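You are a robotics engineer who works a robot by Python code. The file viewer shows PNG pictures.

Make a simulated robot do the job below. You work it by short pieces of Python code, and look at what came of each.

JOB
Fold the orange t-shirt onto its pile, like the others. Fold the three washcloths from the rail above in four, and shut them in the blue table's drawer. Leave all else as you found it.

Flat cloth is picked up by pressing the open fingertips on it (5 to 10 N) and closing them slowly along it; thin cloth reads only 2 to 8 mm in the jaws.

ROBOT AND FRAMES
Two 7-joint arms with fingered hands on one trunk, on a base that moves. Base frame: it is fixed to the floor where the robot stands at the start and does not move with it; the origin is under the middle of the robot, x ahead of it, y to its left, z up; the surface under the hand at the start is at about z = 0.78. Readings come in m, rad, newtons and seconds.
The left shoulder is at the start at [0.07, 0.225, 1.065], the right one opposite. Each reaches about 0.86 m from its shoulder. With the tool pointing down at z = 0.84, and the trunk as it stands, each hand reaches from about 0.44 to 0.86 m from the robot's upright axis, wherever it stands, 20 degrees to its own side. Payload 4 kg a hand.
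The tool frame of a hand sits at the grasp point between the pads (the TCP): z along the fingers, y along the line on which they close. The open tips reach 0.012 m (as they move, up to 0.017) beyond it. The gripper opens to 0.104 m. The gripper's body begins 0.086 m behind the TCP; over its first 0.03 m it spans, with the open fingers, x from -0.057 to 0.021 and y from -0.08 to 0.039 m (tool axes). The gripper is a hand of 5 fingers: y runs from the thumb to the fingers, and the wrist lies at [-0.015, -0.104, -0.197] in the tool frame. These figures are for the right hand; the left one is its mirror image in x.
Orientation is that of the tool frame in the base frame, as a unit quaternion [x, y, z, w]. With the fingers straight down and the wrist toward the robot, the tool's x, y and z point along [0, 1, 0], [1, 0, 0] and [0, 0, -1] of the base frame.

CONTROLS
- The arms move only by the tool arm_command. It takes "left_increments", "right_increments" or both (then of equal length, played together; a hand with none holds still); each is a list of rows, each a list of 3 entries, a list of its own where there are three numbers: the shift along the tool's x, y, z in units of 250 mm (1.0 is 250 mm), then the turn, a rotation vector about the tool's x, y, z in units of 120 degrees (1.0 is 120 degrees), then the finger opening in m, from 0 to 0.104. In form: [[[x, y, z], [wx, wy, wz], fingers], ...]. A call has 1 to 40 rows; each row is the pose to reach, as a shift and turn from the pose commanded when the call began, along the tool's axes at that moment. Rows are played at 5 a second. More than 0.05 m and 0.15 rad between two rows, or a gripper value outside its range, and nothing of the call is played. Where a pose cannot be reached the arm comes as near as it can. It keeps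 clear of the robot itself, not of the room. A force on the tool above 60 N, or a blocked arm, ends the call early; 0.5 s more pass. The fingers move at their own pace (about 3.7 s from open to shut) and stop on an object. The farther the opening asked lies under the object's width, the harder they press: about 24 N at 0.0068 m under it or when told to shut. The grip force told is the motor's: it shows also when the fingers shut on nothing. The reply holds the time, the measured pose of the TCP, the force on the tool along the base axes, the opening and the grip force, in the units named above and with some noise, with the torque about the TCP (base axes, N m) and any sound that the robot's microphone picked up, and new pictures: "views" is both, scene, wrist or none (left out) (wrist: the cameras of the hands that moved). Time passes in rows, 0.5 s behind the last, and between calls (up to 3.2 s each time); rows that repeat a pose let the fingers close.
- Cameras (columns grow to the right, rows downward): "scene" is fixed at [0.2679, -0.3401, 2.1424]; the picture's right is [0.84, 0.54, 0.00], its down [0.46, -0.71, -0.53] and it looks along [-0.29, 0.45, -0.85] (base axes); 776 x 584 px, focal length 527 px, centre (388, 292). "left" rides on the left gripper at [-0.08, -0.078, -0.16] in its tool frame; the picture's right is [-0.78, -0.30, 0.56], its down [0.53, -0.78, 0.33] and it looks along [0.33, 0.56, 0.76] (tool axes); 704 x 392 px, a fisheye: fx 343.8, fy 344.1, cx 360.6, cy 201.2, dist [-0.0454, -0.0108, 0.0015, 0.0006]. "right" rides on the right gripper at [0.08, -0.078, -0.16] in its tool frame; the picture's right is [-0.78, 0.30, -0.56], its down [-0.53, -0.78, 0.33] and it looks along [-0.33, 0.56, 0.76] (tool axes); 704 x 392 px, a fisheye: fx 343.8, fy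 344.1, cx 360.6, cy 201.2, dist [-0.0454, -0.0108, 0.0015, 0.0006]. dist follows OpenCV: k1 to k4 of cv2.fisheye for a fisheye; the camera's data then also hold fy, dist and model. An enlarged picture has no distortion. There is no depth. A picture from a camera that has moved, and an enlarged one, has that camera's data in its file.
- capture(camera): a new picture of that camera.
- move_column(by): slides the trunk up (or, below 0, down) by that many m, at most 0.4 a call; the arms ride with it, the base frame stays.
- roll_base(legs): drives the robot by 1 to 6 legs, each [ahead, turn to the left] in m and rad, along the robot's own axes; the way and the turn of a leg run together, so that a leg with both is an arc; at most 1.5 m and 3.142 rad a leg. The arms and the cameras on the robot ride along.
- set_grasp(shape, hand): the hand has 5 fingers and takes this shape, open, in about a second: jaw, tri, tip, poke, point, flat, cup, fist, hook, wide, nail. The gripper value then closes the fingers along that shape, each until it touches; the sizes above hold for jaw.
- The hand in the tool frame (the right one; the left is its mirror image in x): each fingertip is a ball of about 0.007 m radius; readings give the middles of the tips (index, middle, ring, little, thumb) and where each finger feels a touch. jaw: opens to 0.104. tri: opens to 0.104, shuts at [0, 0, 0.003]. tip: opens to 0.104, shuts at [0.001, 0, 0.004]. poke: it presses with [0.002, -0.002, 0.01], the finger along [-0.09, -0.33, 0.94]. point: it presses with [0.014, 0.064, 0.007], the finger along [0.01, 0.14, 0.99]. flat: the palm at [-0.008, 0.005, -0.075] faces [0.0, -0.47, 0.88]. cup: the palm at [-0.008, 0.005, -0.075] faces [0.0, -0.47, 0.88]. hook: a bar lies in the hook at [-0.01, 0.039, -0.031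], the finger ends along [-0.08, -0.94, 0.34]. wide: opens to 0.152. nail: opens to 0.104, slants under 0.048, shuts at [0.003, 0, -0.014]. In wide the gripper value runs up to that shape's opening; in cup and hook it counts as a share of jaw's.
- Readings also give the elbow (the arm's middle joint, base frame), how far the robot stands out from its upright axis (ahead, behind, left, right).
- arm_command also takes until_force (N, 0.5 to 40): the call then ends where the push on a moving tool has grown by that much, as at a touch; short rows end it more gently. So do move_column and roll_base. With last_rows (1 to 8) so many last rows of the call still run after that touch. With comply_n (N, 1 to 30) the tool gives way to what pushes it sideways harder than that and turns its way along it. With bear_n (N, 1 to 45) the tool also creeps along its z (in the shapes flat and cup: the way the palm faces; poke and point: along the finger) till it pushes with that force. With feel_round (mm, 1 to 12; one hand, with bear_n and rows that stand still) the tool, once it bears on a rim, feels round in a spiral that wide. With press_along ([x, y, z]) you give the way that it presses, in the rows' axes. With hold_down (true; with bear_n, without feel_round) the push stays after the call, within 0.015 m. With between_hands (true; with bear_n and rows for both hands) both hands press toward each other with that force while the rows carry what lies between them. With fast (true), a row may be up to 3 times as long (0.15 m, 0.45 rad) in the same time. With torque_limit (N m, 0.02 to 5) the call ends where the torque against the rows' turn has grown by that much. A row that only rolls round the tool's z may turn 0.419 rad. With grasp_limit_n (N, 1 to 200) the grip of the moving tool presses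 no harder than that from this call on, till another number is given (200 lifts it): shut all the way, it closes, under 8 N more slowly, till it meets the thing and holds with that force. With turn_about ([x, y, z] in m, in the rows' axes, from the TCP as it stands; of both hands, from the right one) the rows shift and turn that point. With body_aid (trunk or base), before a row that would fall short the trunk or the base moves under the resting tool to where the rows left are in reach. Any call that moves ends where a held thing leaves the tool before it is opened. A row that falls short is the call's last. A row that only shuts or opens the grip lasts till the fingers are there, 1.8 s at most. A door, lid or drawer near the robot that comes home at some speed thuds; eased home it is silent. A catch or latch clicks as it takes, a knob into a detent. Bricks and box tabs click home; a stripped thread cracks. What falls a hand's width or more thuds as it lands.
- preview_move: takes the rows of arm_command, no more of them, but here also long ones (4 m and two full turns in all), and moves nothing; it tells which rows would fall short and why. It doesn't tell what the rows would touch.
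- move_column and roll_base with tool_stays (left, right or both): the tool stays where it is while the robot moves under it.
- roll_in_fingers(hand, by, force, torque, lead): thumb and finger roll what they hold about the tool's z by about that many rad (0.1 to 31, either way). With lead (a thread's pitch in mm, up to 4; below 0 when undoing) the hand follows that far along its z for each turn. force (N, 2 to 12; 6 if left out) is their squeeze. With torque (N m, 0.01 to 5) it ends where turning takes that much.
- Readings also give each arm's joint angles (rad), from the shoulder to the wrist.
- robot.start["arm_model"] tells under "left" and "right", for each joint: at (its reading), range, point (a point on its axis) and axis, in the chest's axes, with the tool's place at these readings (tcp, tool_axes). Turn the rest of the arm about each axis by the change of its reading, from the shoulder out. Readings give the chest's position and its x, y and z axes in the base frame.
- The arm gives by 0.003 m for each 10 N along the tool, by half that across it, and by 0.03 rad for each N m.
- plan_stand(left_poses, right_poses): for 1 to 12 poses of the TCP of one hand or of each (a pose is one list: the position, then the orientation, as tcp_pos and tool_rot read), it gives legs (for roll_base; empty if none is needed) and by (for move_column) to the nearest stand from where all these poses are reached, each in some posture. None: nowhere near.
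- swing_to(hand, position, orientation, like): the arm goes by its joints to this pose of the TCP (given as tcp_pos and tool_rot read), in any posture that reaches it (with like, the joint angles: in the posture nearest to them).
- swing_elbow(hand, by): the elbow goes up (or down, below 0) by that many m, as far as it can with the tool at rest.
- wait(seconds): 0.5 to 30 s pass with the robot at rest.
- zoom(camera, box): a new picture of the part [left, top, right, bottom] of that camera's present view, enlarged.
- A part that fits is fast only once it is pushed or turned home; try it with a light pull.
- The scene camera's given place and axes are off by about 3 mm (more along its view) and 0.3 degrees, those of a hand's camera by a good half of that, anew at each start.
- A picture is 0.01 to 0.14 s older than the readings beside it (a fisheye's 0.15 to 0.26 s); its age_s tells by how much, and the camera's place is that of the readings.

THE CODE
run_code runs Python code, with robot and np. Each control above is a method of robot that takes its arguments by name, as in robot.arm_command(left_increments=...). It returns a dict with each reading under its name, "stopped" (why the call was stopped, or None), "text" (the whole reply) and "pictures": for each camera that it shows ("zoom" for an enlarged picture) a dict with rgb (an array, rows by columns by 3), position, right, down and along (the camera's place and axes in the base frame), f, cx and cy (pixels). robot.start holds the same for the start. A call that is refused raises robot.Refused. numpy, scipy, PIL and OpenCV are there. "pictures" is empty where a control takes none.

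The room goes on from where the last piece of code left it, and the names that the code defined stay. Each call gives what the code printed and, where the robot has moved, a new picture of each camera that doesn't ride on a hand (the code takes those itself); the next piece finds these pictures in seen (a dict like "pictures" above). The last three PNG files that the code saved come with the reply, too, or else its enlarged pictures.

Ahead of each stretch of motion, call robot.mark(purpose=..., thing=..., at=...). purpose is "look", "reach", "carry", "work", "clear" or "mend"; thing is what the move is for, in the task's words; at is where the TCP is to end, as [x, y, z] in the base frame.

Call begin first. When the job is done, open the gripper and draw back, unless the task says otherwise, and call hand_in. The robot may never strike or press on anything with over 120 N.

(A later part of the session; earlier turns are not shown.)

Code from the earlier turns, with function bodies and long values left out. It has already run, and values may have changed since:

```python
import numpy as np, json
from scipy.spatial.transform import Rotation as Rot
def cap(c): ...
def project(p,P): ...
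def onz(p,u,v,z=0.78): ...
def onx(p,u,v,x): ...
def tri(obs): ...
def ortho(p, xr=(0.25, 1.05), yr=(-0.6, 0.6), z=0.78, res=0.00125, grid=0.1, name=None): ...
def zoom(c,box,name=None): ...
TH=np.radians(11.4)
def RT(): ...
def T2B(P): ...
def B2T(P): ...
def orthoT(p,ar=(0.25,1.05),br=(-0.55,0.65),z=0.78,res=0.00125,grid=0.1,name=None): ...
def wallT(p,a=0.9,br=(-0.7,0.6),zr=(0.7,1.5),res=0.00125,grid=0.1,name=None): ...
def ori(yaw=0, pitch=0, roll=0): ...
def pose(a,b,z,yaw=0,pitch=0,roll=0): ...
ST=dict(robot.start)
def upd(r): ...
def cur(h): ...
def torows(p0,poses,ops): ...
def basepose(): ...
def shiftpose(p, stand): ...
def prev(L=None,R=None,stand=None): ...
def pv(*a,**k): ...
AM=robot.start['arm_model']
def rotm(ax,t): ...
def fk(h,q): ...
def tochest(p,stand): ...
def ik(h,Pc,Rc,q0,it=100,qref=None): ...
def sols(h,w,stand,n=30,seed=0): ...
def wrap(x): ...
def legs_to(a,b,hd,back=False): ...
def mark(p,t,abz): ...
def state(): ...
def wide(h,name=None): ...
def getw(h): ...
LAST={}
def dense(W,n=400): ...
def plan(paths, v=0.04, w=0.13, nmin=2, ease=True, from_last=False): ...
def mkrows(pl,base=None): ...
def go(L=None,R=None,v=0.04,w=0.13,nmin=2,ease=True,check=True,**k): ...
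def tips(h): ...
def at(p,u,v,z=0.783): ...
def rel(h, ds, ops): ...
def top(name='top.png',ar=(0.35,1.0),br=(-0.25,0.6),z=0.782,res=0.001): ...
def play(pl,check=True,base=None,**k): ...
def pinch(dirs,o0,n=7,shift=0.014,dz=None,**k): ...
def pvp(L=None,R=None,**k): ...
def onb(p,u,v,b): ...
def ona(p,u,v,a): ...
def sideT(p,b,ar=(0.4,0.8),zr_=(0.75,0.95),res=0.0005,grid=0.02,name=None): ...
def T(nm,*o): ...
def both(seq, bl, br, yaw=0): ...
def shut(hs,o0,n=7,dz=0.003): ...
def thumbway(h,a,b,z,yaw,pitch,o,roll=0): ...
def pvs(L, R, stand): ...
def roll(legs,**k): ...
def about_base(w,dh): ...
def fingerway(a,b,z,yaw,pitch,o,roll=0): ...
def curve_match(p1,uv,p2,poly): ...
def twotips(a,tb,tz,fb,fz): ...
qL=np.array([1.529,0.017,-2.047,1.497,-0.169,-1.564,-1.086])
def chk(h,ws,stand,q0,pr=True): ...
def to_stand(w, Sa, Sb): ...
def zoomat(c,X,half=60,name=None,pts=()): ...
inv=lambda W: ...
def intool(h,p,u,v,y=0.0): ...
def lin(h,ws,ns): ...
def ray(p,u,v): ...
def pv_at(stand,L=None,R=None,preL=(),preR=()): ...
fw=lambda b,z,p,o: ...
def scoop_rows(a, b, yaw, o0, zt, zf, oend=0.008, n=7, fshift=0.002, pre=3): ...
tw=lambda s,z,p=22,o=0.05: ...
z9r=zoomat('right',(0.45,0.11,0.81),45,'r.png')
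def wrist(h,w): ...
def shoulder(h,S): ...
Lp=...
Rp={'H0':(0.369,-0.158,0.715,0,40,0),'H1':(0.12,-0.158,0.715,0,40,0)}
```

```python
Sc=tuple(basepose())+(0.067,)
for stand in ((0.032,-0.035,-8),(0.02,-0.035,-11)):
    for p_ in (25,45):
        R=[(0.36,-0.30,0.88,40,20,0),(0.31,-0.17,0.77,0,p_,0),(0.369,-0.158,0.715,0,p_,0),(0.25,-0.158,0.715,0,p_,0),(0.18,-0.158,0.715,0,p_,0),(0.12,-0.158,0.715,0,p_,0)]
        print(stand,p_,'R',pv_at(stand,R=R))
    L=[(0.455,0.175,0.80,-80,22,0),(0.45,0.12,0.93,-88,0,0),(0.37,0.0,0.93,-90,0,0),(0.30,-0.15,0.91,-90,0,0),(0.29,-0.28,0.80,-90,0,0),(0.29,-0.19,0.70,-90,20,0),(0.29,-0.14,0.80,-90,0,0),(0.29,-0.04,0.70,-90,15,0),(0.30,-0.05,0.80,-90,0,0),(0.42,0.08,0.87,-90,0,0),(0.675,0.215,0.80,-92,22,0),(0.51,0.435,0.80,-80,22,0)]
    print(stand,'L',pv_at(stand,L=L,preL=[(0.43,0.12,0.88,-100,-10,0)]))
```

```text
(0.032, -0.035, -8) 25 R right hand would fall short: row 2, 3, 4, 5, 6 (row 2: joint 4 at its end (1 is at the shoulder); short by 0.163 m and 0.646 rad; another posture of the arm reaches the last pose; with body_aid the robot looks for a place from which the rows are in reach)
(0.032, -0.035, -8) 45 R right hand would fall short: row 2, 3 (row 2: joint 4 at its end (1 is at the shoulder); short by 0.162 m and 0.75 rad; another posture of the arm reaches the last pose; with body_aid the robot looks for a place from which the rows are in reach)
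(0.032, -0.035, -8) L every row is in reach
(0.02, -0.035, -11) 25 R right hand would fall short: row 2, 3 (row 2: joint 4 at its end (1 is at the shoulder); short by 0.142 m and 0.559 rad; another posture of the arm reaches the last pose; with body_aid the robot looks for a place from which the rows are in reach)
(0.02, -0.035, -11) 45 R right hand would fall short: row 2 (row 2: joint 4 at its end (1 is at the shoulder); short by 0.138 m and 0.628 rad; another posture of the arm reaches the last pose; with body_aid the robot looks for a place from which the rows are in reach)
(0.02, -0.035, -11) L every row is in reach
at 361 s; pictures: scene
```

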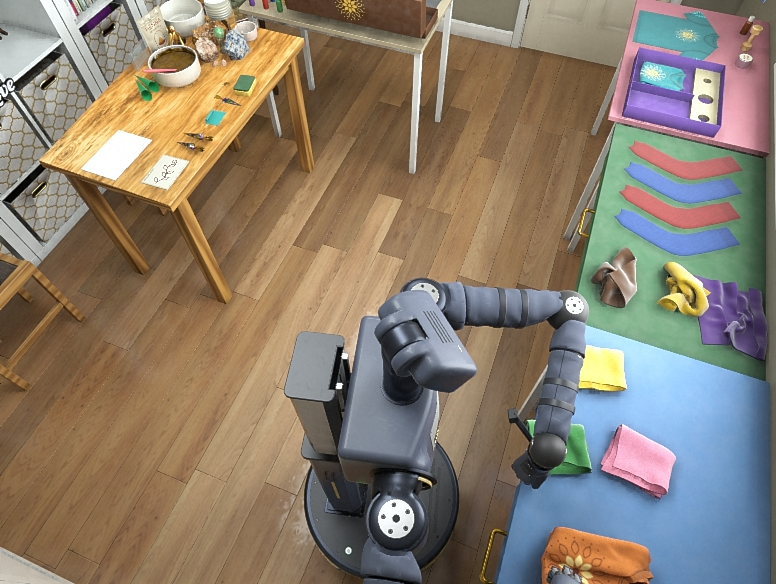

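```python
for stand in ((0.032,-0.035,-8),(0.015,-0.035,-11)):
    for p_ in (30,45,60):
        R=[(0.335,-0.36,0.84,55,15,0),(0.32,-0.27,0.76,30,32,0),(0.325,-0.17,0.74,3,p_,0),(0.369,-0.158,0.715,0,p_,0),(0.25,-0.158,0.715,0,p_,0),(0.18,-0.158,0.715,0,p_,0),(0.12,-0.158,0.715,0,p_,0)]
        print(stand,p_,'R',pv_at(stand,R=R))
R=[(0.335,-0.36,0.84,55,15,0),(0.32,-0.27,0.76,30,32,0),(0.325,-0.17,0.74,3,45,0),(0.369,-0.158,0.715,0,45,0),(0.25,-0.158,0.715,0,45,0),(0.18,-0.158,0.715,0,45,0),(0.12,-0.158,0.715,0,45,0)]
_=chk('right',R,(0.032,-0.035,-8,0.067),ST['right_joint angles'])
```

```text
(0.032, -0.035, -8) 30 R right hand would fall short: row 2, 3, 4, 5, 6, 7 (row 2: joint 3, 5 at its end (1 is at the shoulder); short by 0.06 m and 0.262 rad; another posture of the arm reaches the last pose; with body_aid the robot looks for a place from which the rows are in reach)
(0.032, -0.035, -8) 45 R right hand would fall short: row 2, 3, 4, 5, 6, 7 (row 2: joint 3, 5 at its end (1 is at the shoulder); short by 0.06 m and 0.262 rad; another posture of the arm reaches the last pose; with body_aid the robot looks for a place from which the rows are in reach)
(0.032, -0.035, -8) 60 R right hand would fall short: row 2, 3, 4, 5, 6, 7 (row 2: joint 3, 5 at its end (1 is at the shoulder); short by 0.06 m and 0.262 rad; another posture of the arm reaches the last pose; with body_aid the robot looks for a place from which the rows are in reach)
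(0.015, -0.035, -11) 30 R every row is in reach
(0.015, -0.035, -11) 45 R every row is in reach
(0.015, -0.035, -11) 60 R every row is in reach
right [ 0.335 -0.36   0.84  55.    15.     0.   ] e 0.0000 [ 1.45  1.72 -1.95  2.22  2.2  -0.54 -1.21] elbow [-0.01 -0.59  1.13]
right [ 0.32 -0.27  0.76 30.   32.    0.  ] e 0.0000 [ 0.95  1.4  -2.18  2.3   1.76  0.69 -0.94] elbow [ 0.08 -0.59  1.08]
right [ 0.325 -0.17   0.74   3.    45.     0.   ] e 0.0000 [ 0.55  0.71 -2.09  2.16  1.93  1.68 -1.29] elbow [ 0.17 -0.49  0.9 ]
right [ 0.369 -0.158  0.715  0.    45.     0.   ] e 0.0000 [ 0.57  0.61 -2.    2.02  2.05  1.65 -1.25] elbow [ 0.19 -0.46  0.89]
right [ 0.25  -0.158  0.715  0.    45.     0.   ] e 0.0000 [ 0.37  0.61 -2.16  2.05  1.79  1.86 -1.3 ] elbow [ 0.13 -0.45  0.87]
right [ 0.18  -0.158  0.715  0.    45.     0.   ] e 0.0001 [ 0.23  0.59 -2.25  2.01  1.64  1.97 -1.32] elbow [ 0.1  -0.44  0.85]
right [ 0.12  -0.158  0.715  0.    45.     0.   ] e 0.0001 [ 0.03  0.62 -2.19  1.92  1.48  1.98 -1.32] elbow [ 0.04 -0.44  0.85]
at 361 s; pictures: scene
```

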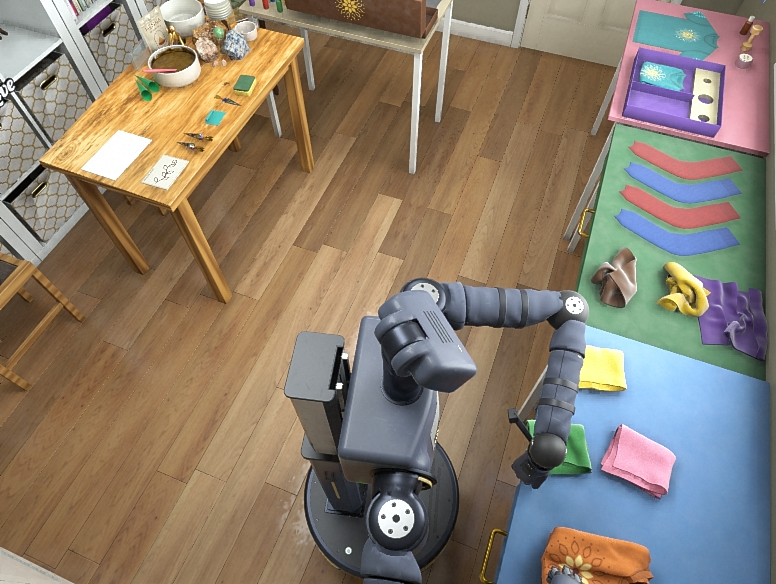

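```python
mark('clear','green washcloth',(0.455,0.19,0.89))
go(L=[(0.407,0.07,0.855,-120,-36,0,0.03),(0.435,0.13,0.89,-98,-10,0,0.04),(0.455,0.19,0.885,-83,10,0,0.045)])
mark('reach','drawer',(0.35,-0.39,0.95))
r=upd(robot.roll_base(legs=[[-0.017,float(np.radians(-24.8))]],tool_stays='left')); print(r['stopped'])
LAST['right'][3]-=24.8; LAST['right']=getw('right'); LAST['left']=getw('left')
state()
k1R=wide('right','r.png'); k1L=zoom('left',[150,0,560,392],'l.png'); top('t0.png')
```

```text
None
left abz [0.4548 0.1895 0.8846] y [ 0.12 -0.98  0.17] z [ 0.02 -0.17 -0.99] open 0.0431 grip 0.0 F [ 0.3  0.  -0.8] q [1.021, 1.599, -1.267, 2.047, 2.227, -0.862, -1.159] elbow [0.2  0.5  1.13]
right abz [ 0.3364 -0.3866  0.9493] y [0.5  0.86 0.09] z [ 0.05  0.08 -1.  ] open 0.0291 grip 0.1 F [0.2 0.1 0.3] q [1.632, 1.59, -1.616, 2.162, 2.084, -1.026, -0.81] elbow [-0.01 -0.6   1.13]
base [  0.014  -0.033 -10.655] chest z 1.1321 stopped None t 368.3
at 368 s; pictures: scene, r.png, l.png, t0.png
```

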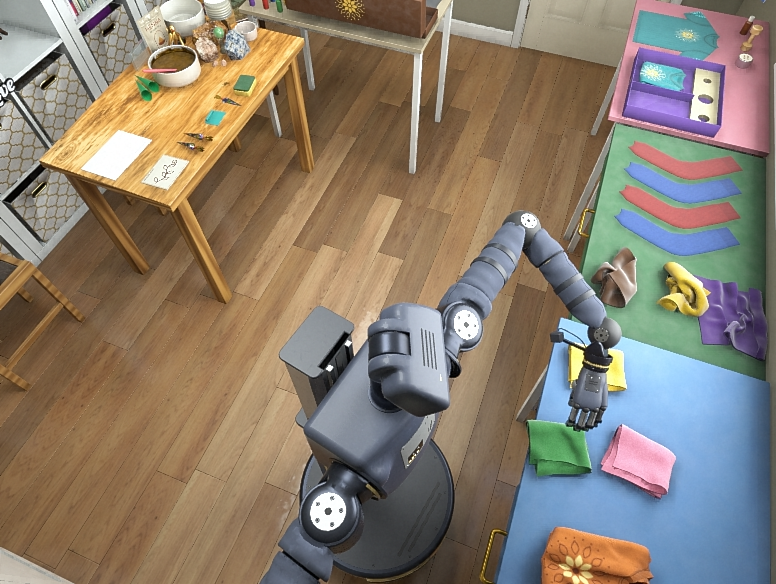

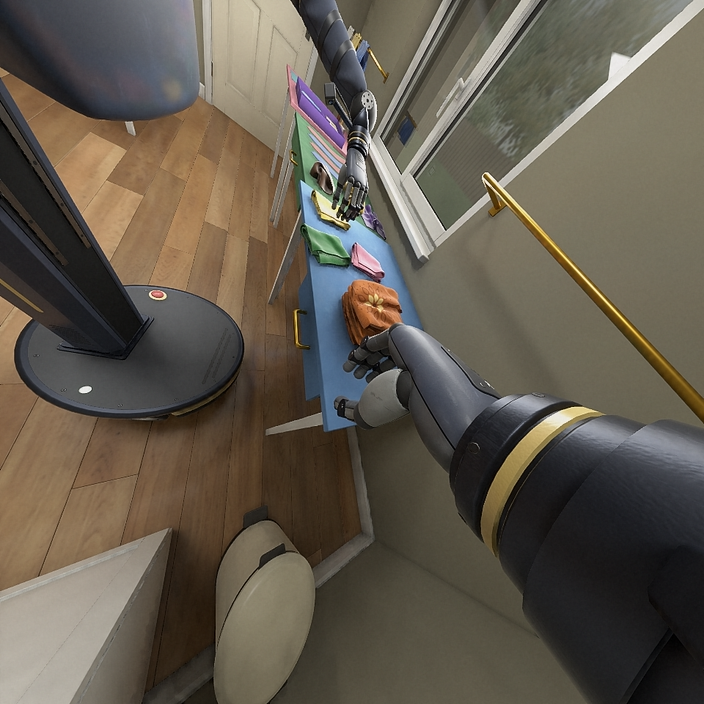

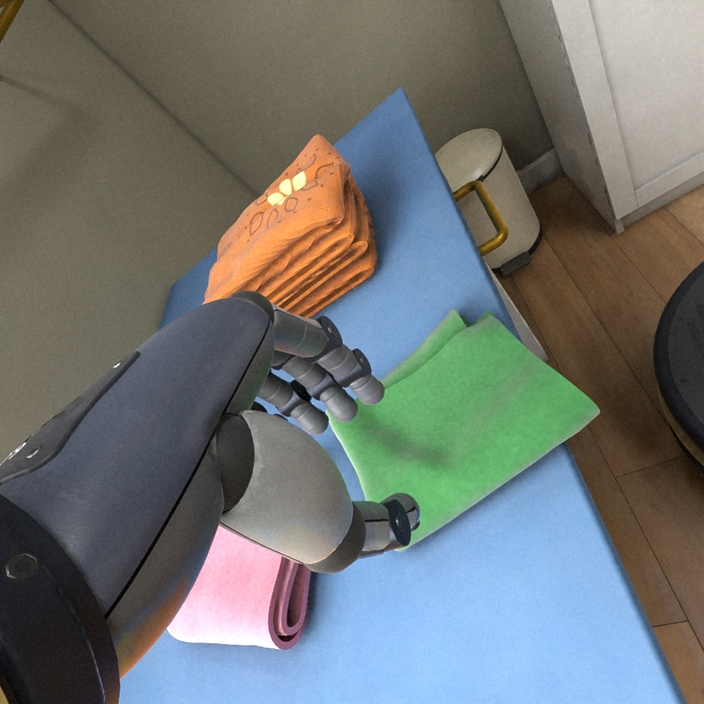

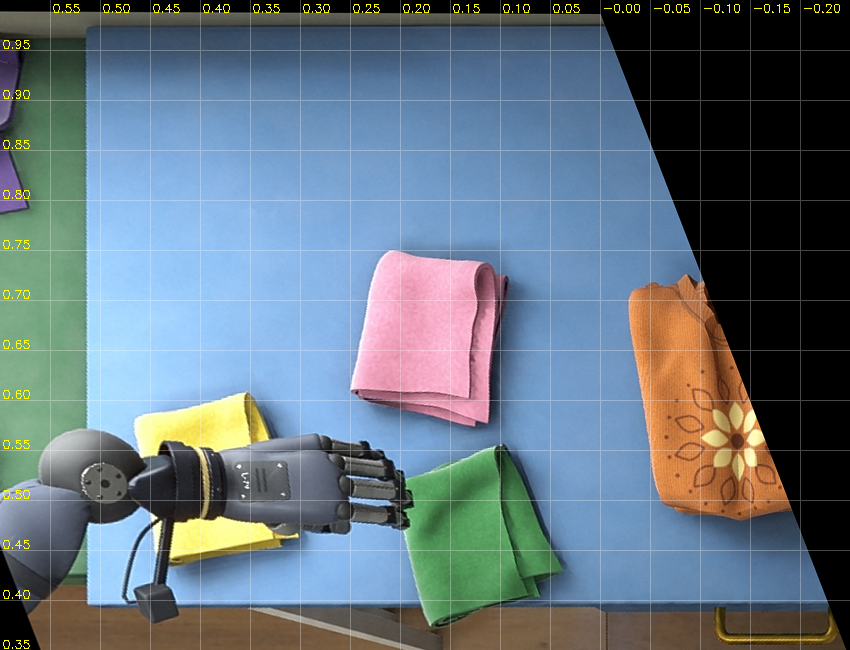

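```python
hR=zoomat('right',(0.37,-0.16,0.715),75,'r.png'); hL=zoomat('left',(0.37,-0.16,0.715),40,'l.png')
```

```text
at 368 s; pictures: r.png, l.png
```

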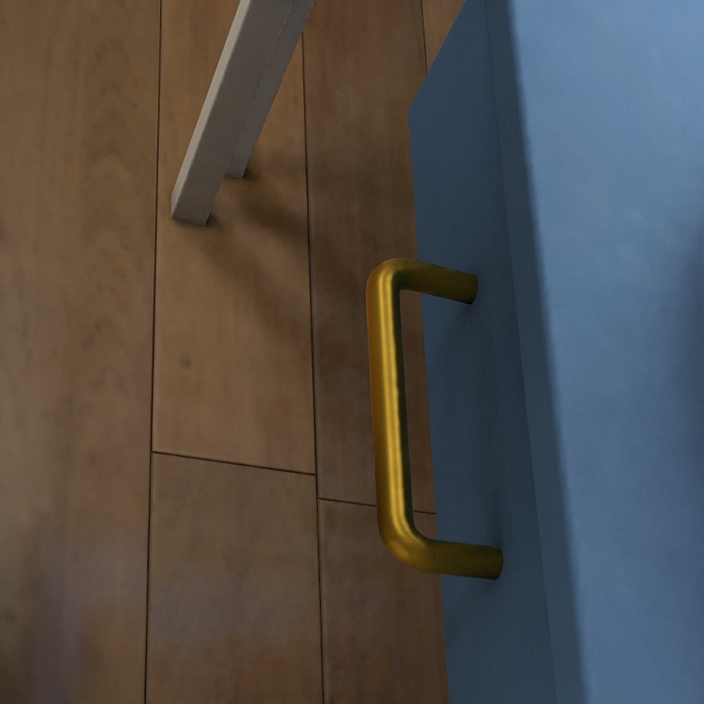

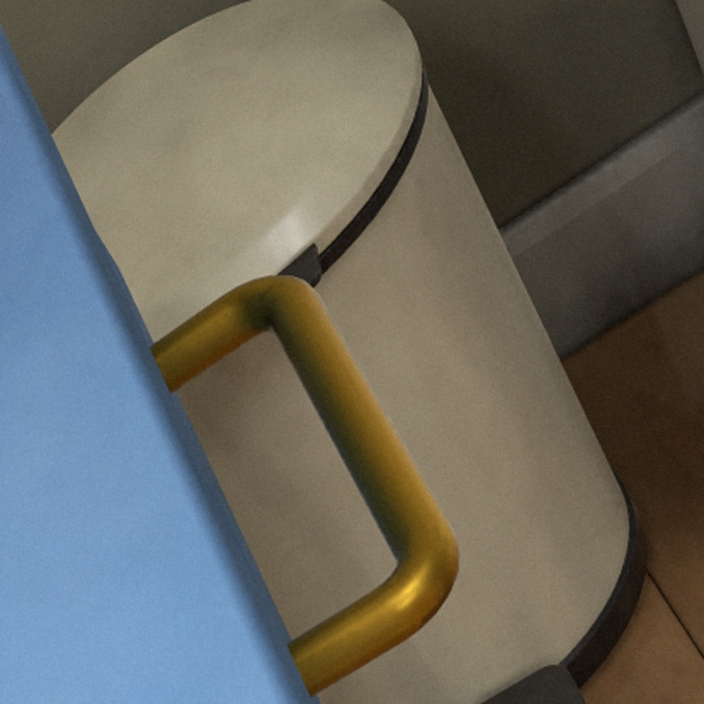

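```python
HLc=T('left bend',(hR,382,269),(hL,447,591)); HRc=T('right bend',(hR,397,552),(hL,283,284))
HC=(HLc+HRc)/2; print(HC)
print('post bases',at(hR,476,289,HC[2]),at(hR,500,563,HC[2]))
af=at(hR,500,563,HC[2])[0]
print('front lower-left',ona(hR,408,110,af),'front top',ona(hR,510,280,af),'front lower right',ona(k1R,306,401,af))
for p_ in (35,50):
    R=[(0.325,-0.365,0.84,52,15,0,0.032),(0.315,-0.27,0.76,28,32,0,0.035),(0.318,-0.17,0.74,3,p_,0,0.035),(HC[0],-0.15,HC[2],0,p_,0,0.035),(0.25,-0.15,HC[2],0,p_,0,0.035),(0.11,-0.15,HC[2],0,p_,0,0.035)]
    print(p_,pvp(R=R))
```

```text
left bend [ 0.3683 -0.0987  0.7018] [0.0007 0.0007]
right bend [ 0.3675 -0.2202  0.7041] [0.0005 0.0005]
[ 0.36788376 -0.15942509  0.70296804]
post bases [ 0.406  -0.0981  0.703 ] [ 0.4061 -0.2192  0.703 ]
front lower-left [0.4061 0.0436 0.6459] front top [ 0.4061 -0.1145  0.7327] front lower right [ 0.4061 -0.3583  0.6495]
35 (20, 'right hand would fall short: row 5, 6, 7, 8, 9, 10, 11, 12, 13, 14, 15, 16, 17, 18, 19, 20 (row 5: joint 5 at its end (1 is at the shoulder); short by 0.004 m and 0.017 rad; another posture of the arm reaches the last pose; with body_aid the robot looks for a place from which the rows are in reach)')
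50 (21, 'right hand would fall short: row 6, 7, 8, 9, 10, 11, 12, 13, 14, 15, 16, 17, 18, 19, 20, 21 (row 6: joint 3, 5 at its end (1 is at the shoulder); short by 0.032 m and 0.122 rad; another posture of the arm reaches the last pose; with body_aid the robot looks for a place from which the rows are in reach)')
at 368 s; pictures: scene
```

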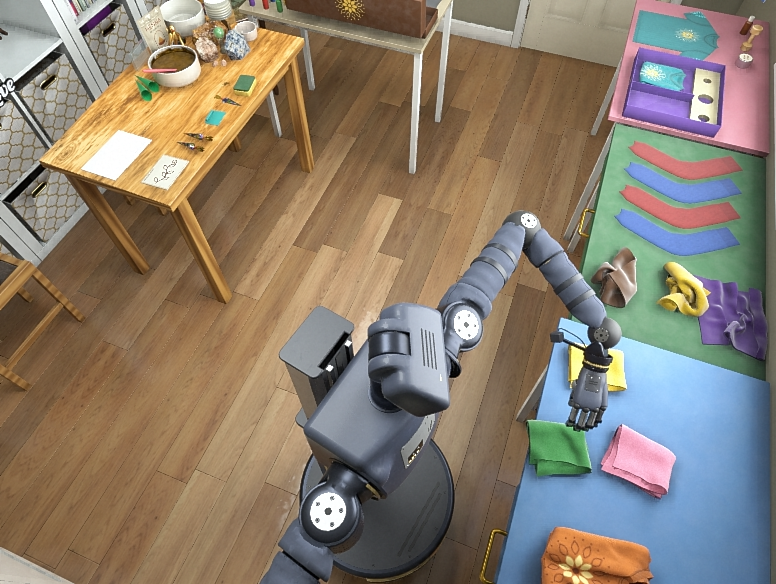

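```python
Sn=tuple(basepose())+(ST['chest position'][2]-1.0653,)
Qs=Rot.from_euler('z',TH+np.radians(Sn[2])); Sx=T2B([Sn[0],Sn[1],1.0653+Sn[3]])
rg=np.array(AM['right']['range']); qn=np.array(ST['right_joint angles'])
rng=np.random.default_rng(0); res=[]
for p_ in (35,50):
    pre=(0.325,-0.15,0.745,0,p_,0)
    for k in range(40):
        q0=qn+rng.normal(0,1.0,7); q0=np.clip(q0,rg[:,0],rg[:,1])
        q,e=ik('right',*tochest(pose(*pre),Sn),q0)
        if e>1e-3: continue
        qs=[q]; ok=True
        for a in (0.368,0.3,0.24,0.18,0.11):
            q2,e=ik('right',*tochest(pose(a,-0.15,0.703,0,p_,0),Sn),qs[-1]); qs.append(q2); ok&=e<1e-3
        if not ok: continue
        qs=np.array(qs); m=np.minimum(qs-rg[:,0],rg[:,1]-qs).min()
        els=np.array([B2T(Qs.apply(fk('right',x)[2][3])+Sx) for x in qs])
        res.append((p_,round(m,2),round(float(np.abs(q-qn).max()),2),q.round(2),els[0].round(2),els[-1].round(2)))
for r_ in sorted(res,key=lambda x:(x[2]-3*x[1]))[:14]: print(r_)
print(qn)
```

```text
(50, np.float64(0.44), 2.0, array([-0.37,  0.54, -0.99,  2.07,  1.48,  0.9 , -1.43]), array([-0.08, -0.4 ,  0.86]), array([-0.16, -0.42,  0.92]))
(35, np.float64(0.27), 2.25, array([-0.  ,  0.66, -1.33,  2.24,  2.06,  1.22, -1.71]), array([ 0.01, -0.45,  0.86]), array([-0.09, -0.46,  0.9 ]))
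(50, np.float64(0.28), 2.42, array([ 0.18,  0.67, -1.62,  2.07,  1.74,  1.39, -1.4 ]), array([ 0.05, -0.46,  0.86]), array([-0.05, -0.45,  0.87]))
(35, np.float64(0.27), 2.51, array([ 0.36,  0.68, -1.72,  2.24,  2.15,  1.49, -1.55]), array([ 0.1 , -0.47,  0.88]), array([-0.01, -0.46,  0.87]))
(50, np.float64(0.19), 2.51, array([ 0.29,  0.66, -1.75,  2.07,  1.79,  1.48, -1.39]), array([ 0.08, -0.46,  0.87]), array([-0.02, -0.44,  0.86]))
(50, np.float64(0.13), 2.49, array([-0.86, -0.11, -0.31,  2.07, -0.15,  0.26, -0.16]), array([-0.18, -0.18,  0.9 ]), array([-0.22, -0.36,  0.96]))
(35, np.float64(0.15), 2.61, array([ 0.5 ,  0.65, -1.87,  2.24,  2.2 ,  1.58, -1.49]), array([ 0.13, -0.47,  0.89]), array([ 0.02, -0.45,  0.86]))
(50, np.float64(0.12), 2.59, array([ 0.38,  0.64, -1.85,  2.07,  1.83,  1.56, -1.37]), array([ 0.1 , -0.46,  0.87]), array([-0.  , -0.44,  0.85]))
(50, np.float64(0.11), 2.59, array([ 0.39,  0.64, -1.86,  2.07,  1.83,  1.57, -1.36]), array([ 0.1 , -0.46,  0.87]), array([-0.  , -0.44,  0.85]))
(35, np.float64(0.27), 3.08, array([ 0.35,  0.68, -1.71,  2.24, -1.  , -1.48,  1.58]), array([ 0.09, -0.47,  0.88]), array([-0.02, -0.46,  0.87]))
(50, np.float64(0.1), 2.61, array([-0.88, -0.19, -0.25,  2.07, -0.52,  0.29,  0.18]), array([-0.18, -0.16,  0.91]), array([-0.23, -0.35,  0.97]))
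(35, np.float64(0.27), 3.15, array([ 0.07,  0.68, -1.41,  2.24, -1.07, -1.28,  1.46]), array([ 0.03, -0.46,  0.86]), array([-0.08, -0.46,  0.89]))
(35, np.float64(0.27), 3.15, array([ 0.08,  0.68, -1.42,  2.24, -1.07, -1.29,  1.47]), array([ 0.03, -0.46,  0.86]), array([-0.08, -0.46,  0.89]))
(35, np.float64(0.27), 3.17, array([ 0.  ,  0.66, -1.34,  2.24, -1.08, -1.23,  1.43]), array([ 0.01, -0.45,  0.86]), array([-0.09, -0.46,  0.9 ]))
[ 1.632  1.59  -1.616  2.162  2.084 -1.026 -0.81 ]
at 368 s; pictures: none, as the robot has not moved
```

```python
pre=(0.315,-0.15,0.752,0,48,0,0.03)
for seed in ([-0.37,0.54,-0.99,2.07,1.48,0.9,-1.43],[0.0,0.66,-1.4,2.07,1.65,1.2,-1.4]):
    q1,e=ik('right',*tochest(pose(*pre[:6]),Sn),seed); print(q1.round(2),e)
    for s in np.linspace(0,1,11):
        P,Rm,pts,axs=fk('right',qn*(1-s)+q1*s)
        hand=np.array([P+Rm@np.array(x) for x in ([0,0.03,0.01],[0,-0.03,0.01],[-0.058,0.05,-0.04],[0.024,0.05,-0.04],[0.08,-0.078,-0.16])]); H=B2T(Qs.apply(hand)+Sx)
        print(round(s,1),B2T(Qs.apply(P)+Sx).round(3),'max a %.3f min z %.3f'%(H[:,0].max(),H[:,2].min()),'cam',H[-1].round(2),'elb',B2T(Qs.apply(pts[3])+Sx).round(2))
```

```text
[-0.41  0.55 -0.98  2.13  1.53  0.9  -1.49] 8.981692259388673e-07
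0.0 [ 0.336 -0.384  0.95 ] max a 0.409 min z 0.937 cam [ 0.22 -0.42  1.1 ] elb [-0.01 -0.59  1.13]
0.1 [ 0.365 -0.35   0.914] max a 0.433 min z 0.900 cam [ 0.24 -0.4   1.06] elb [ 0.03 -0.6   1.13]
0.2 [ 0.385 -0.307  0.879] max a 0.448 min z 0.863 cam [ 0.25 -0.37  1.01] elb [ 0.06 -0.6   1.11]
0.3 [ 0.396 -0.26   0.849] max a 0.453 min z 0.829 cam [ 0.25 -0.34  0.96] elb [ 0.08 -0.59  1.08]
0.4 [ 0.399 -0.211  0.825] max a 0.451 min z 0.802 cam [ 0.25 -0.3   0.91] elb [ 0.09 -0.58  1.04]
0.5 [ 0.396 -0.167  0.809] max a 0.443 min z 0.783 cam [ 0.23 -0.25  0.87] elb [ 0.09 -0.56  0.99]
0.6 [ 0.39  -0.134  0.799] max a 0.430 min z 0.771 cam [ 0.21 -0.21  0.84] elb [ 0.08 -0.54  0.95]
0.7 [ 0.381 -0.114  0.792] max a 0.415 min z 0.763 cam [ 0.2  -0.16  0.82] elb [ 0.05 -0.51  0.91]
0.8 [ 0.369 -0.111  0.784] max a 0.393 min z 0.754 cam [ 0.18 -0.12  0.81] elb [ 0.01 -0.48  0.88]
0.9 [ 0.349 -0.124  0.771] max a 0.374 min z 0.741 cam [ 0.16 -0.09  0.81] elb [-0.04 -0.44  0.86]
1.0 [ 0.315 -0.15   0.752] max a 0.343 min z 0.723 cam [ 0.14 -0.07  0.8 ] elb [-0.09 -0.41  0.86]
[-0.04  0.68 -1.4   2.13  1.69  1.23 -1.48] 3.8014799185367675e-06
0.0 [ 0.336 -0.384  0.95 ] max a 0.409 min z 0.937 cam [ 0.22 -0.42  1.1 ] elb [-0.01 -0.59  1.13]
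0.1 [ 0.368 -0.351  0.917] max a 0.437 min z 0.902 cam [ 0.24 -0.4   1.06] elb [ 0.02 -0.6   1.13]
0.2 [ 0.392 -0.313  0.885] max a 0.455 min z 0.867 cam [ 0.25 -0.37  1.01] elb [ 0.05 -0.6   1.11]
0.3 [ 0.407 -0.273  0.856] max a 0.465 min z 0.835 cam [ 0.26 -0.34  0.96] elb [ 0.07 -0.59  1.09]
0.4 [ 0.414 -0.233  0.831] max a 0.465 min z 0.808 cam [ 0.25 -0.3   0.91] elb [ 0.09 -0.59  1.06]
0.5 [ 0.414 -0.197  0.812] max a 0.459 min z 0.786 cam [ 0.24 -0.26  0.88] elb [ 0.1  -0.57  1.02]
0.6 [ 0.408 -0.168  0.797] max a 0.446 min z 0.770 cam [ 0.23 -0.22  0.84] elb [ 0.1  -0.56  0.98]
0.7 [ 0.395 -0.148  0.786] max a 0.426 min z 0.757 cam [ 0.21 -0.18  0.82] elb [ 0.09 -0.54  0.95]
0.8 [ 0.377 -0.139  0.776] max a 0.401 min z 0.746 cam [ 0.18 -0.14  0.81] elb [ 0.07 -0.51  0.91]
0.9 [ 0.351 -0.14   0.765] max a 0.377 min z 0.735 cam [ 0.16 -0.1   0.8 ] elb [ 0.04 -0.49  0.88]
1.0 [ 0.315 -0.15   0.752] max a 0.343 min z 0.723 cam [ 0.14 -0.07  0.8 ] elb [-0.   -0.45  0.86]
at 368 s; pictures: none, as the robot has not moved
```

```python
import itertools
good=[]
for (y1,p1),(y2,p2),b2 in itertools.product(((55,5),(55,30),(35,10),(60,45)),((30,10),(35,50),(10,20),(20,60)),(-0.27,)):
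    R=[(0.325,-0.365,0.83,y1,p1,0,0.032),(0.31,b2,0.755,y2,p2,0,0.035),(0.318,-0.16,0.74,0,48,0,0.035),(0.368,-0.15,0.703,0,48,0,0.035),(0.25,-0.15,0.703,0,48,0,0.035),(0.11,-0.15,0.703,0,48,0,0.035)]
    n,t=pvp(R=R); print((y1,p1),(y2,p2),n,t[:20] if 'every' in t else t[t.find('(row'):][:90])
```

```text
(55, 5) (30, 10) 23 every row is in reac
(55, 5) (35, 50) 25 (row 16: the arm would meet the robot's body; short by 0.007 m and 0.017 rad; another post
(55, 5) (10, 20) 24 every row is in reac
(55, 5) (20, 60) 25 (row 16: the arm would meet the robot's body; short by 0.008 m and 0.017 rad; another post
(55, 30) (30, 10) 25 (row 5: joint 3, 5 at its end (1 is at the shoulder); short by 0.008 m and 0.017 rad; anot
(55, 30) (35, 50) 22 (row 5: joint 3, 5 at its end (1 is at the shoulder); short by 0.029 m and 0.122 rad; anot
(55, 30) (10, 20) 24 (row 5: joint 3, 5 at its end (1 is at the shoulder); short by 0.013 m and 0.035 rad; anot
(55, 30) (20, 60) 23 (row 5: joint 3, 5 at its end (1 is at the shoulder); short by 0.021 m and 0.122 rad; anot
(35, 10) (30, 10) 23 every row is in reac
(35, 10) (35, 50) 24 every row is in reac
(35, 10) (10, 20) 21 every row is in reac
(35, 10) (20, 60) 24 every row is in reac
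(60, 45) (30, 10) 29 (row 5: joint 5 at its end (1 is at the shoulder); short by 0.007 m and 0.035 rad; another
(60, 45) (35, 50) 24 (row 5: joint 3, 5 at its end (1 is at the shoulder); short by 0.007 m and 0.035 rad; anot
(60, 45) (10, 20) 27 (row 5: joint 3, 5 at its end (1 is at the shoulder); short by 0.007 m and 0.035 rad; anot
(60, 45) (20, 60) 25 (row 5: joint 3, 5 at its end (1 is at the shoulder); short by 0.008 m and 0.035 rad; anot
at 368 s; pictures: scene
```

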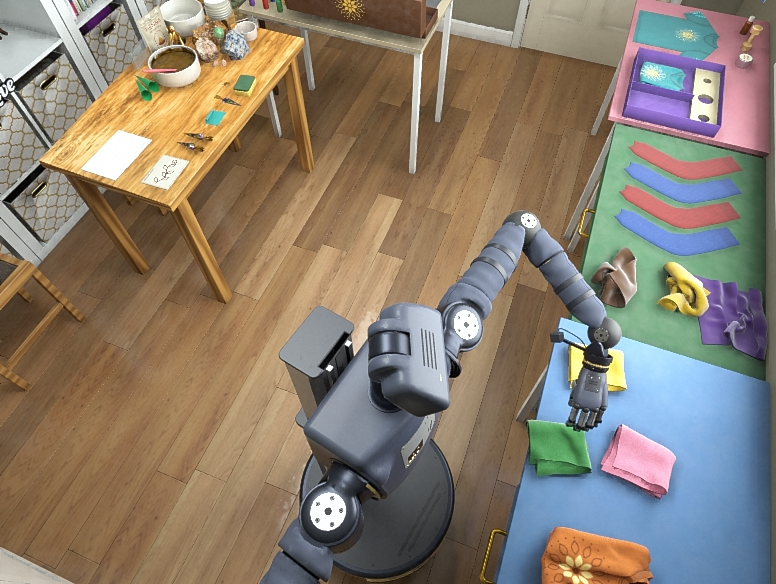

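```python
PH=55
R=[(0.325,-0.365,0.83,35,10,0,0.032),(0.31,-0.27,0.755,10,22,0,0.035),(0.325,-0.152,0.733,0,PH,0,0.035)]
n,t=pvp(R=R+[(0.373,-0.148,0.6995,0,PH,0,0.035),(0.25,-0.148,0.6995,0,PH,0,0.035),(0.11,-0.148,0.6995,0,PH,0,0.035)]); print(n,t)
if 'every' in t:
    mark('reach','drawer',(0.373,-0.148,0.6995))
    go(R=R); state()
    k2R=zoomat('right',(0.368,-0.15,0.703),120,'r.png',[HLc,HRc,HC])
```

```text
22 every row is in reach
left abz [0.4548 0.1897 0.8847] y [ 0.12 -0.98  0.17] z [ 0.02 -0.17 -0.99] open 0.0431 grip 0.0 F [ 0.3 -0.6 -0.9] q [1.021, 1.599, -1.267, 2.047, 2.227, -0.862, -1.159] elbow [0.2  0.5  1.13]
right abz [ 0.3258 -0.1524  0.7321] y [ 0.57 -0.    0.82] z [ 0.82 -0.   -0.57] open 0.0341 grip 0.1 F [ 0.2 -0.2  0.3] q [0.471, 0.579, -2.004, 1.955, -1.351, -1.686, 1.88] elbow [ 0.13 -0.46  0.87]
base [  0.014  -0.033 -10.655] chest z 1.1322 stopped None t 372.5
right [ 0.368 -0.099  0.702] 231.3 215.3
right [ 0.368 -0.22   0.704] 578.8 402.0
right [ 0.368 -0.159  0.703] 420.0 316.7
at 373 s; pictures: scene, r.png
```

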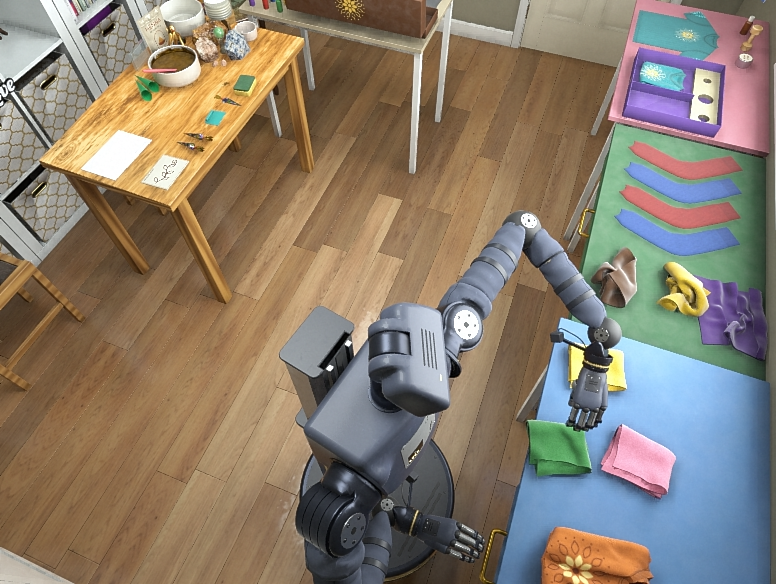

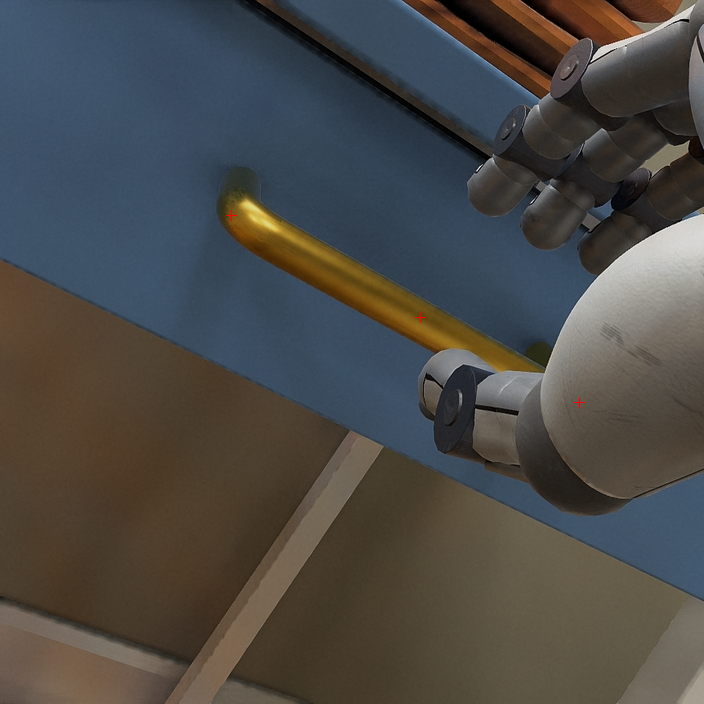

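```python
r=go(R=[(0.373,-0.148,0.6995,0,PH,0,0.035)],v=0.015); state()
if r['stopped'] is None and np.linalg.norm(ST['right_ft_force'])<6:
    shut(['right'],0.035,n=5,dz=0.0); state()
print(tips('right'))
zoom('right',[254,110,474,330],'r.png')
```

```text
left abz [0.4548 0.1897 0.8846] y [ 0.12 -0.98  0.17] z [ 0.02 -0.17 -0.99] open 0.0431 grip 0.0 F [ 0.3 -0.4 -0.7] q [1.021, 1.599, -1.267, 2.047, 2.227, -0.862, -1.159] elbow [0.2  0.5  1.13]
right abz [ 0.3729 -0.1475  0.6999] y [ 0.57 -0.    0.82] z [ 0.82 -0.   -0.57] open 0.0341 grip 0.3 F [-1.3  1.1 -0.6] q [0.496, 0.517, -1.934, 1.787, -1.278, -1.592, 1.979] elbow [ 0.15 -0.44  0.87]
base [  0.014  -0.033 -10.655] chest z 1.1322 stopped None t 374.2
left abz [0.4556 0.1897 0.8843] y [ 0.12 -0.98  0.17] z [ 0.02 -0.17 -0.99] open 0.0431 grip 0.1 F [ 0.4 -0.6 -0.7] q [1.021, 1.599, -1.267, 2.047, 2.227, -0.864, -1.159] elbow [0.2  0.5  1.13]
right abz [ 0.3749 -0.1477  0.6975] y [0.57 0.01 0.82] z [ 0.82 -0.   -0.57] open 0.0062 grip 23.7 F [ 3.5  1.1 -1.3] q [0.497, 0.515, -1.934, 1.778, -1.274, -1.588, 1.979] elbow [ 0.15 -0.44  0.87]
base [  0.014  -0.033 -10.655] chest z 1.1322 stopped None t 377.1
[[ 0.3804 -0.1443  0.7018]
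 [ 0.3799 -0.159   0.7016]
 [ 0.3797 -0.1744  0.7052]
 [ 0.3737 -0.1899  0.7151]
 [ 0.3725 -0.1473  0.6934]]
at 377 s; pictures: scene, r.png
```

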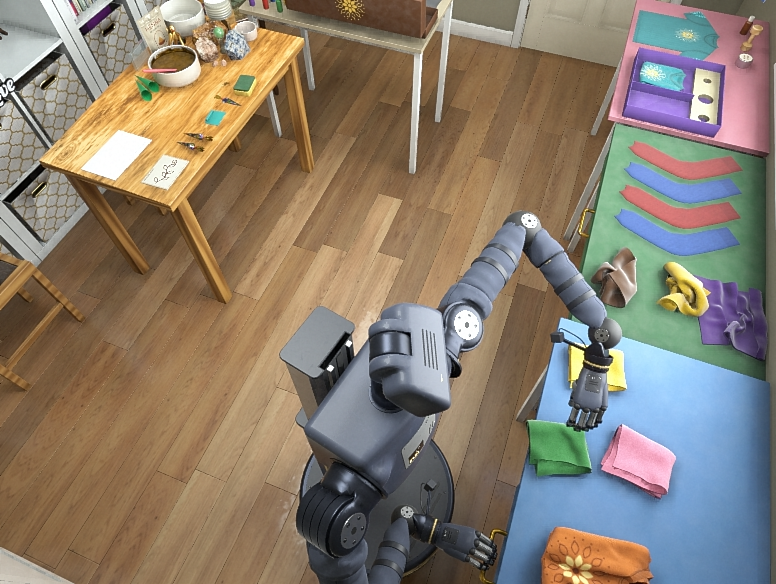

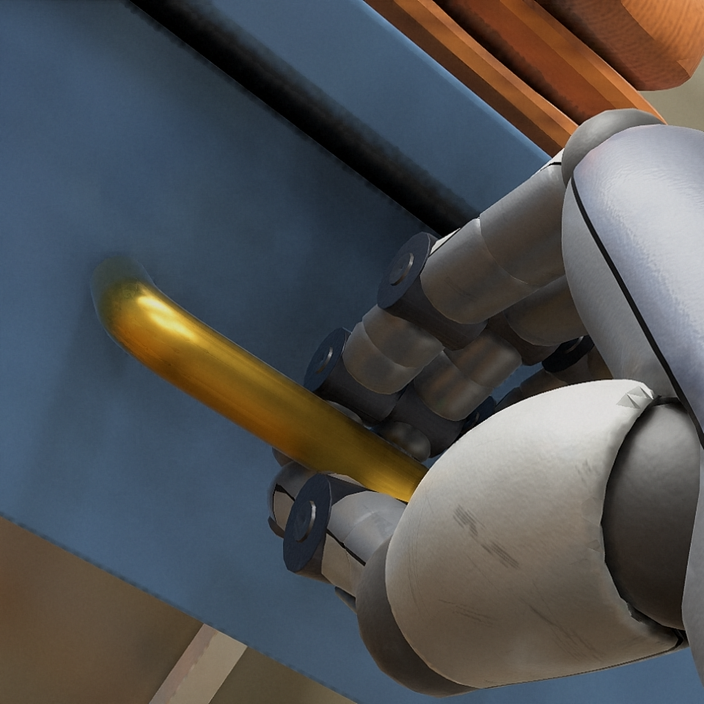

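```python
mark('work','drawer',(0.175,-0.148,0.698))
d=np.array([0.003,0.008,0.016,0.028,0.044,0.062,0.08,0.098,0.116,0.134,0.152,0.168,0.182,0.192,0.198,0.2])
r=upd(robot.arm_command(right_increments=rel('right',[np.array([-x,0,0]) for x in d],[0]*len(d)),comply_n=8)); print(r['stopped']); print(r['text'][:600])
LAST['right']=getw('right'); state()
k3L=zoomat('left',(0.3,-0.16,0.70),130,'l.png'); zoom('scene',[410,430,580,584],'s.png')
```

```text
None
time_s: 380.8
left_tcp_pos: [0.4098, 0.2761, 0.8838]
left_tool_rot: [0.983, 0.16, 0.012, 0.085]
left_ft_force: [0.3, 0.1, 0.6]
left_moment: [0.21, 0.13, 0.0]
left_opening: 0.0431
left_grasp_force: 0.1
left_shape: jaw
left_fingertips: [[-0.0054, 0.0289, 0.0042], [0.0113, 0.0295, 0.0034], [0.0285, 0.0298, 0.0004], [0.0434, 0.0318, -0.0122], [0.0008, -0.0297, 0.0031]]
left_joint angles: [1.021, 1.597, -1.267, 2.047, 2.227, -0.862, -1.159]
left_elbow: [0.099, 0.525, 1.132]
right_tcp_pos: [0.2068, -0.1103, 0.6966]
right_tool_rot: [0.561, 0.687, 0.354, 0.296]
right_ft_force: [16.3, 3.7, -2.9]
right_
left abz [0.4563 0.1897 0.8838] y [ 0.12 -0.98  0.17] z [ 0.02 -0.17 -0.99] open 0.0431 grip 0.1 F [0.3 0.  0.6] q [1.021, 1.597, -1.267, 2.047, 2.227, -0.862, -1.159] elbow [0.2  0.5  1.13]
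right abz [ 0.1809 -0.149   0.6966] y [0.57 0.01 0.82] z [ 0.82 -0.01 -0.57] open 0.005 grip 23.8 F [16.7  0.4 -2.9] q [0.14, 0.572, -2.079, 1.798, -1.656, -1.855, 1.908] elbow [ 0.04 -0.44  0.85]
base [  0.014  -0.033 -10.655] chest z 1.1322 stopped None t 380.8
at 381 s; pictures: scene, l.png, s.png
```

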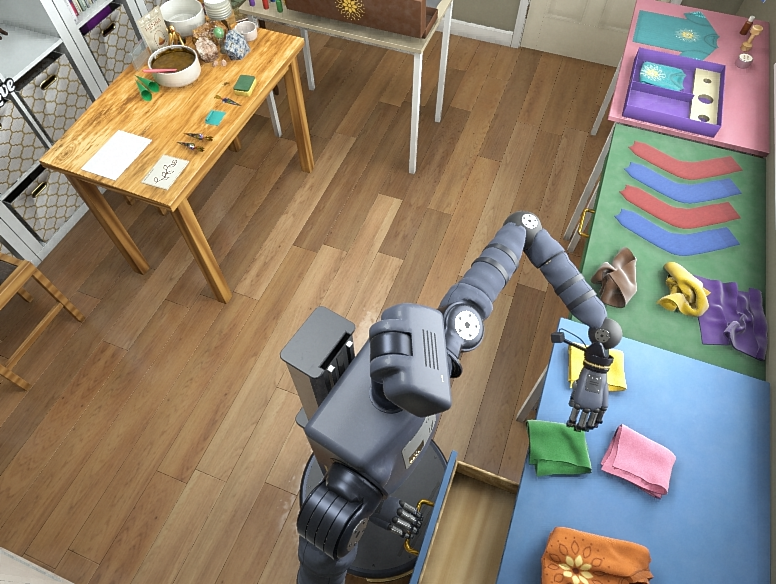

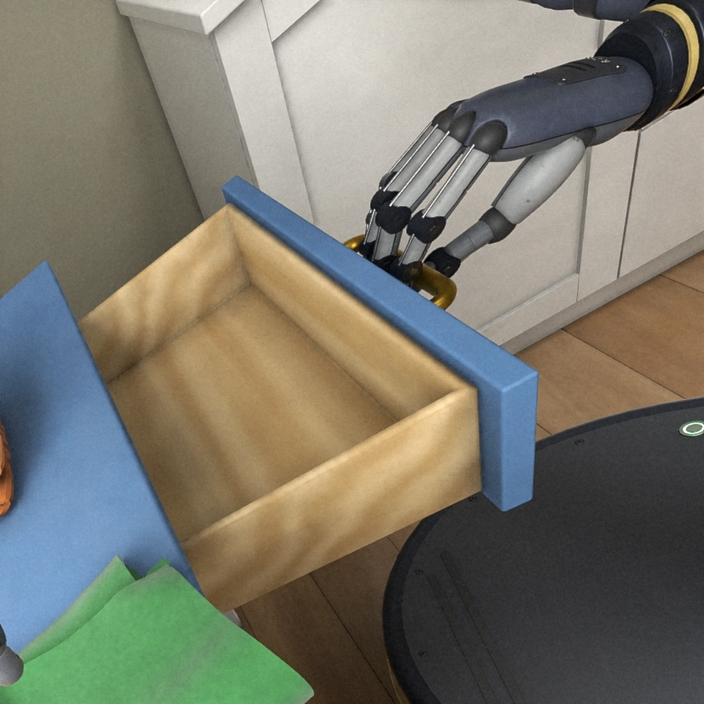

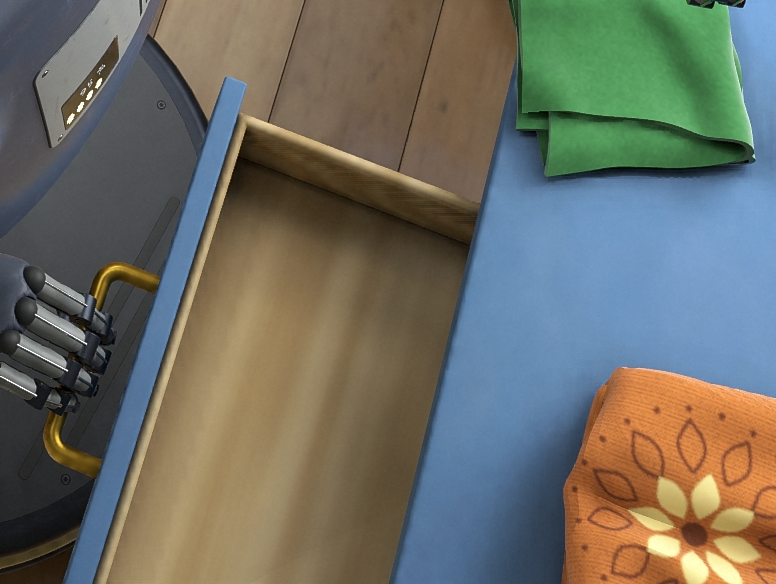

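```python
print(pvp(R=[(0.105,-0.149,0.6975,0,PH,0,0)]))
mark('work','drawer',(0.111,-0.149,0.697))
d=np.linspace(0,0.068,15)[1:]
r=upd(robot.arm_command(right_increments=rel('right',[np.array([-x,0,0]) for x in d],[0]*len(d)),until_force=12)); print(r['stopped'])
LAST['right']=getw('right'); state()
k4L=zoomat('left',(0.27,-0.16,0.70),130,'l.png'); k4S=zoom('scene',[390,430,560,584],'s.png')
```

```text
(4, 'every row is in reach')
None
left abz [0.4561 0.1896 0.8839] y [ 0.12 -0.98  0.17] z [ 0.02 -0.17 -0.99] open 0.0431 grip 0.1 F [-0.3 -0.5  0.1] q [1.021, 1.597, -1.267, 2.047, 2.227, -0.862, -1.159] elbow [0.2  0.5  1.13]
right abz [ 0.113  -0.1493  0.6965] y [0.57 0.01 0.82] z [ 0.82 -0.01 -0.57] open 0.0047 grip 24.3 F [15.7  1.2 -3.4] q [-0.213, 0.639, -1.813, 1.719, -1.92, -1.749, 1.967] elbow [-0.05 -0.44  0.86]
base [  0.014  -0.033 -10.655] chest z 1.1322 stopped None t 383.9
at 384 s; pictures: scene, l.png, s.png
```

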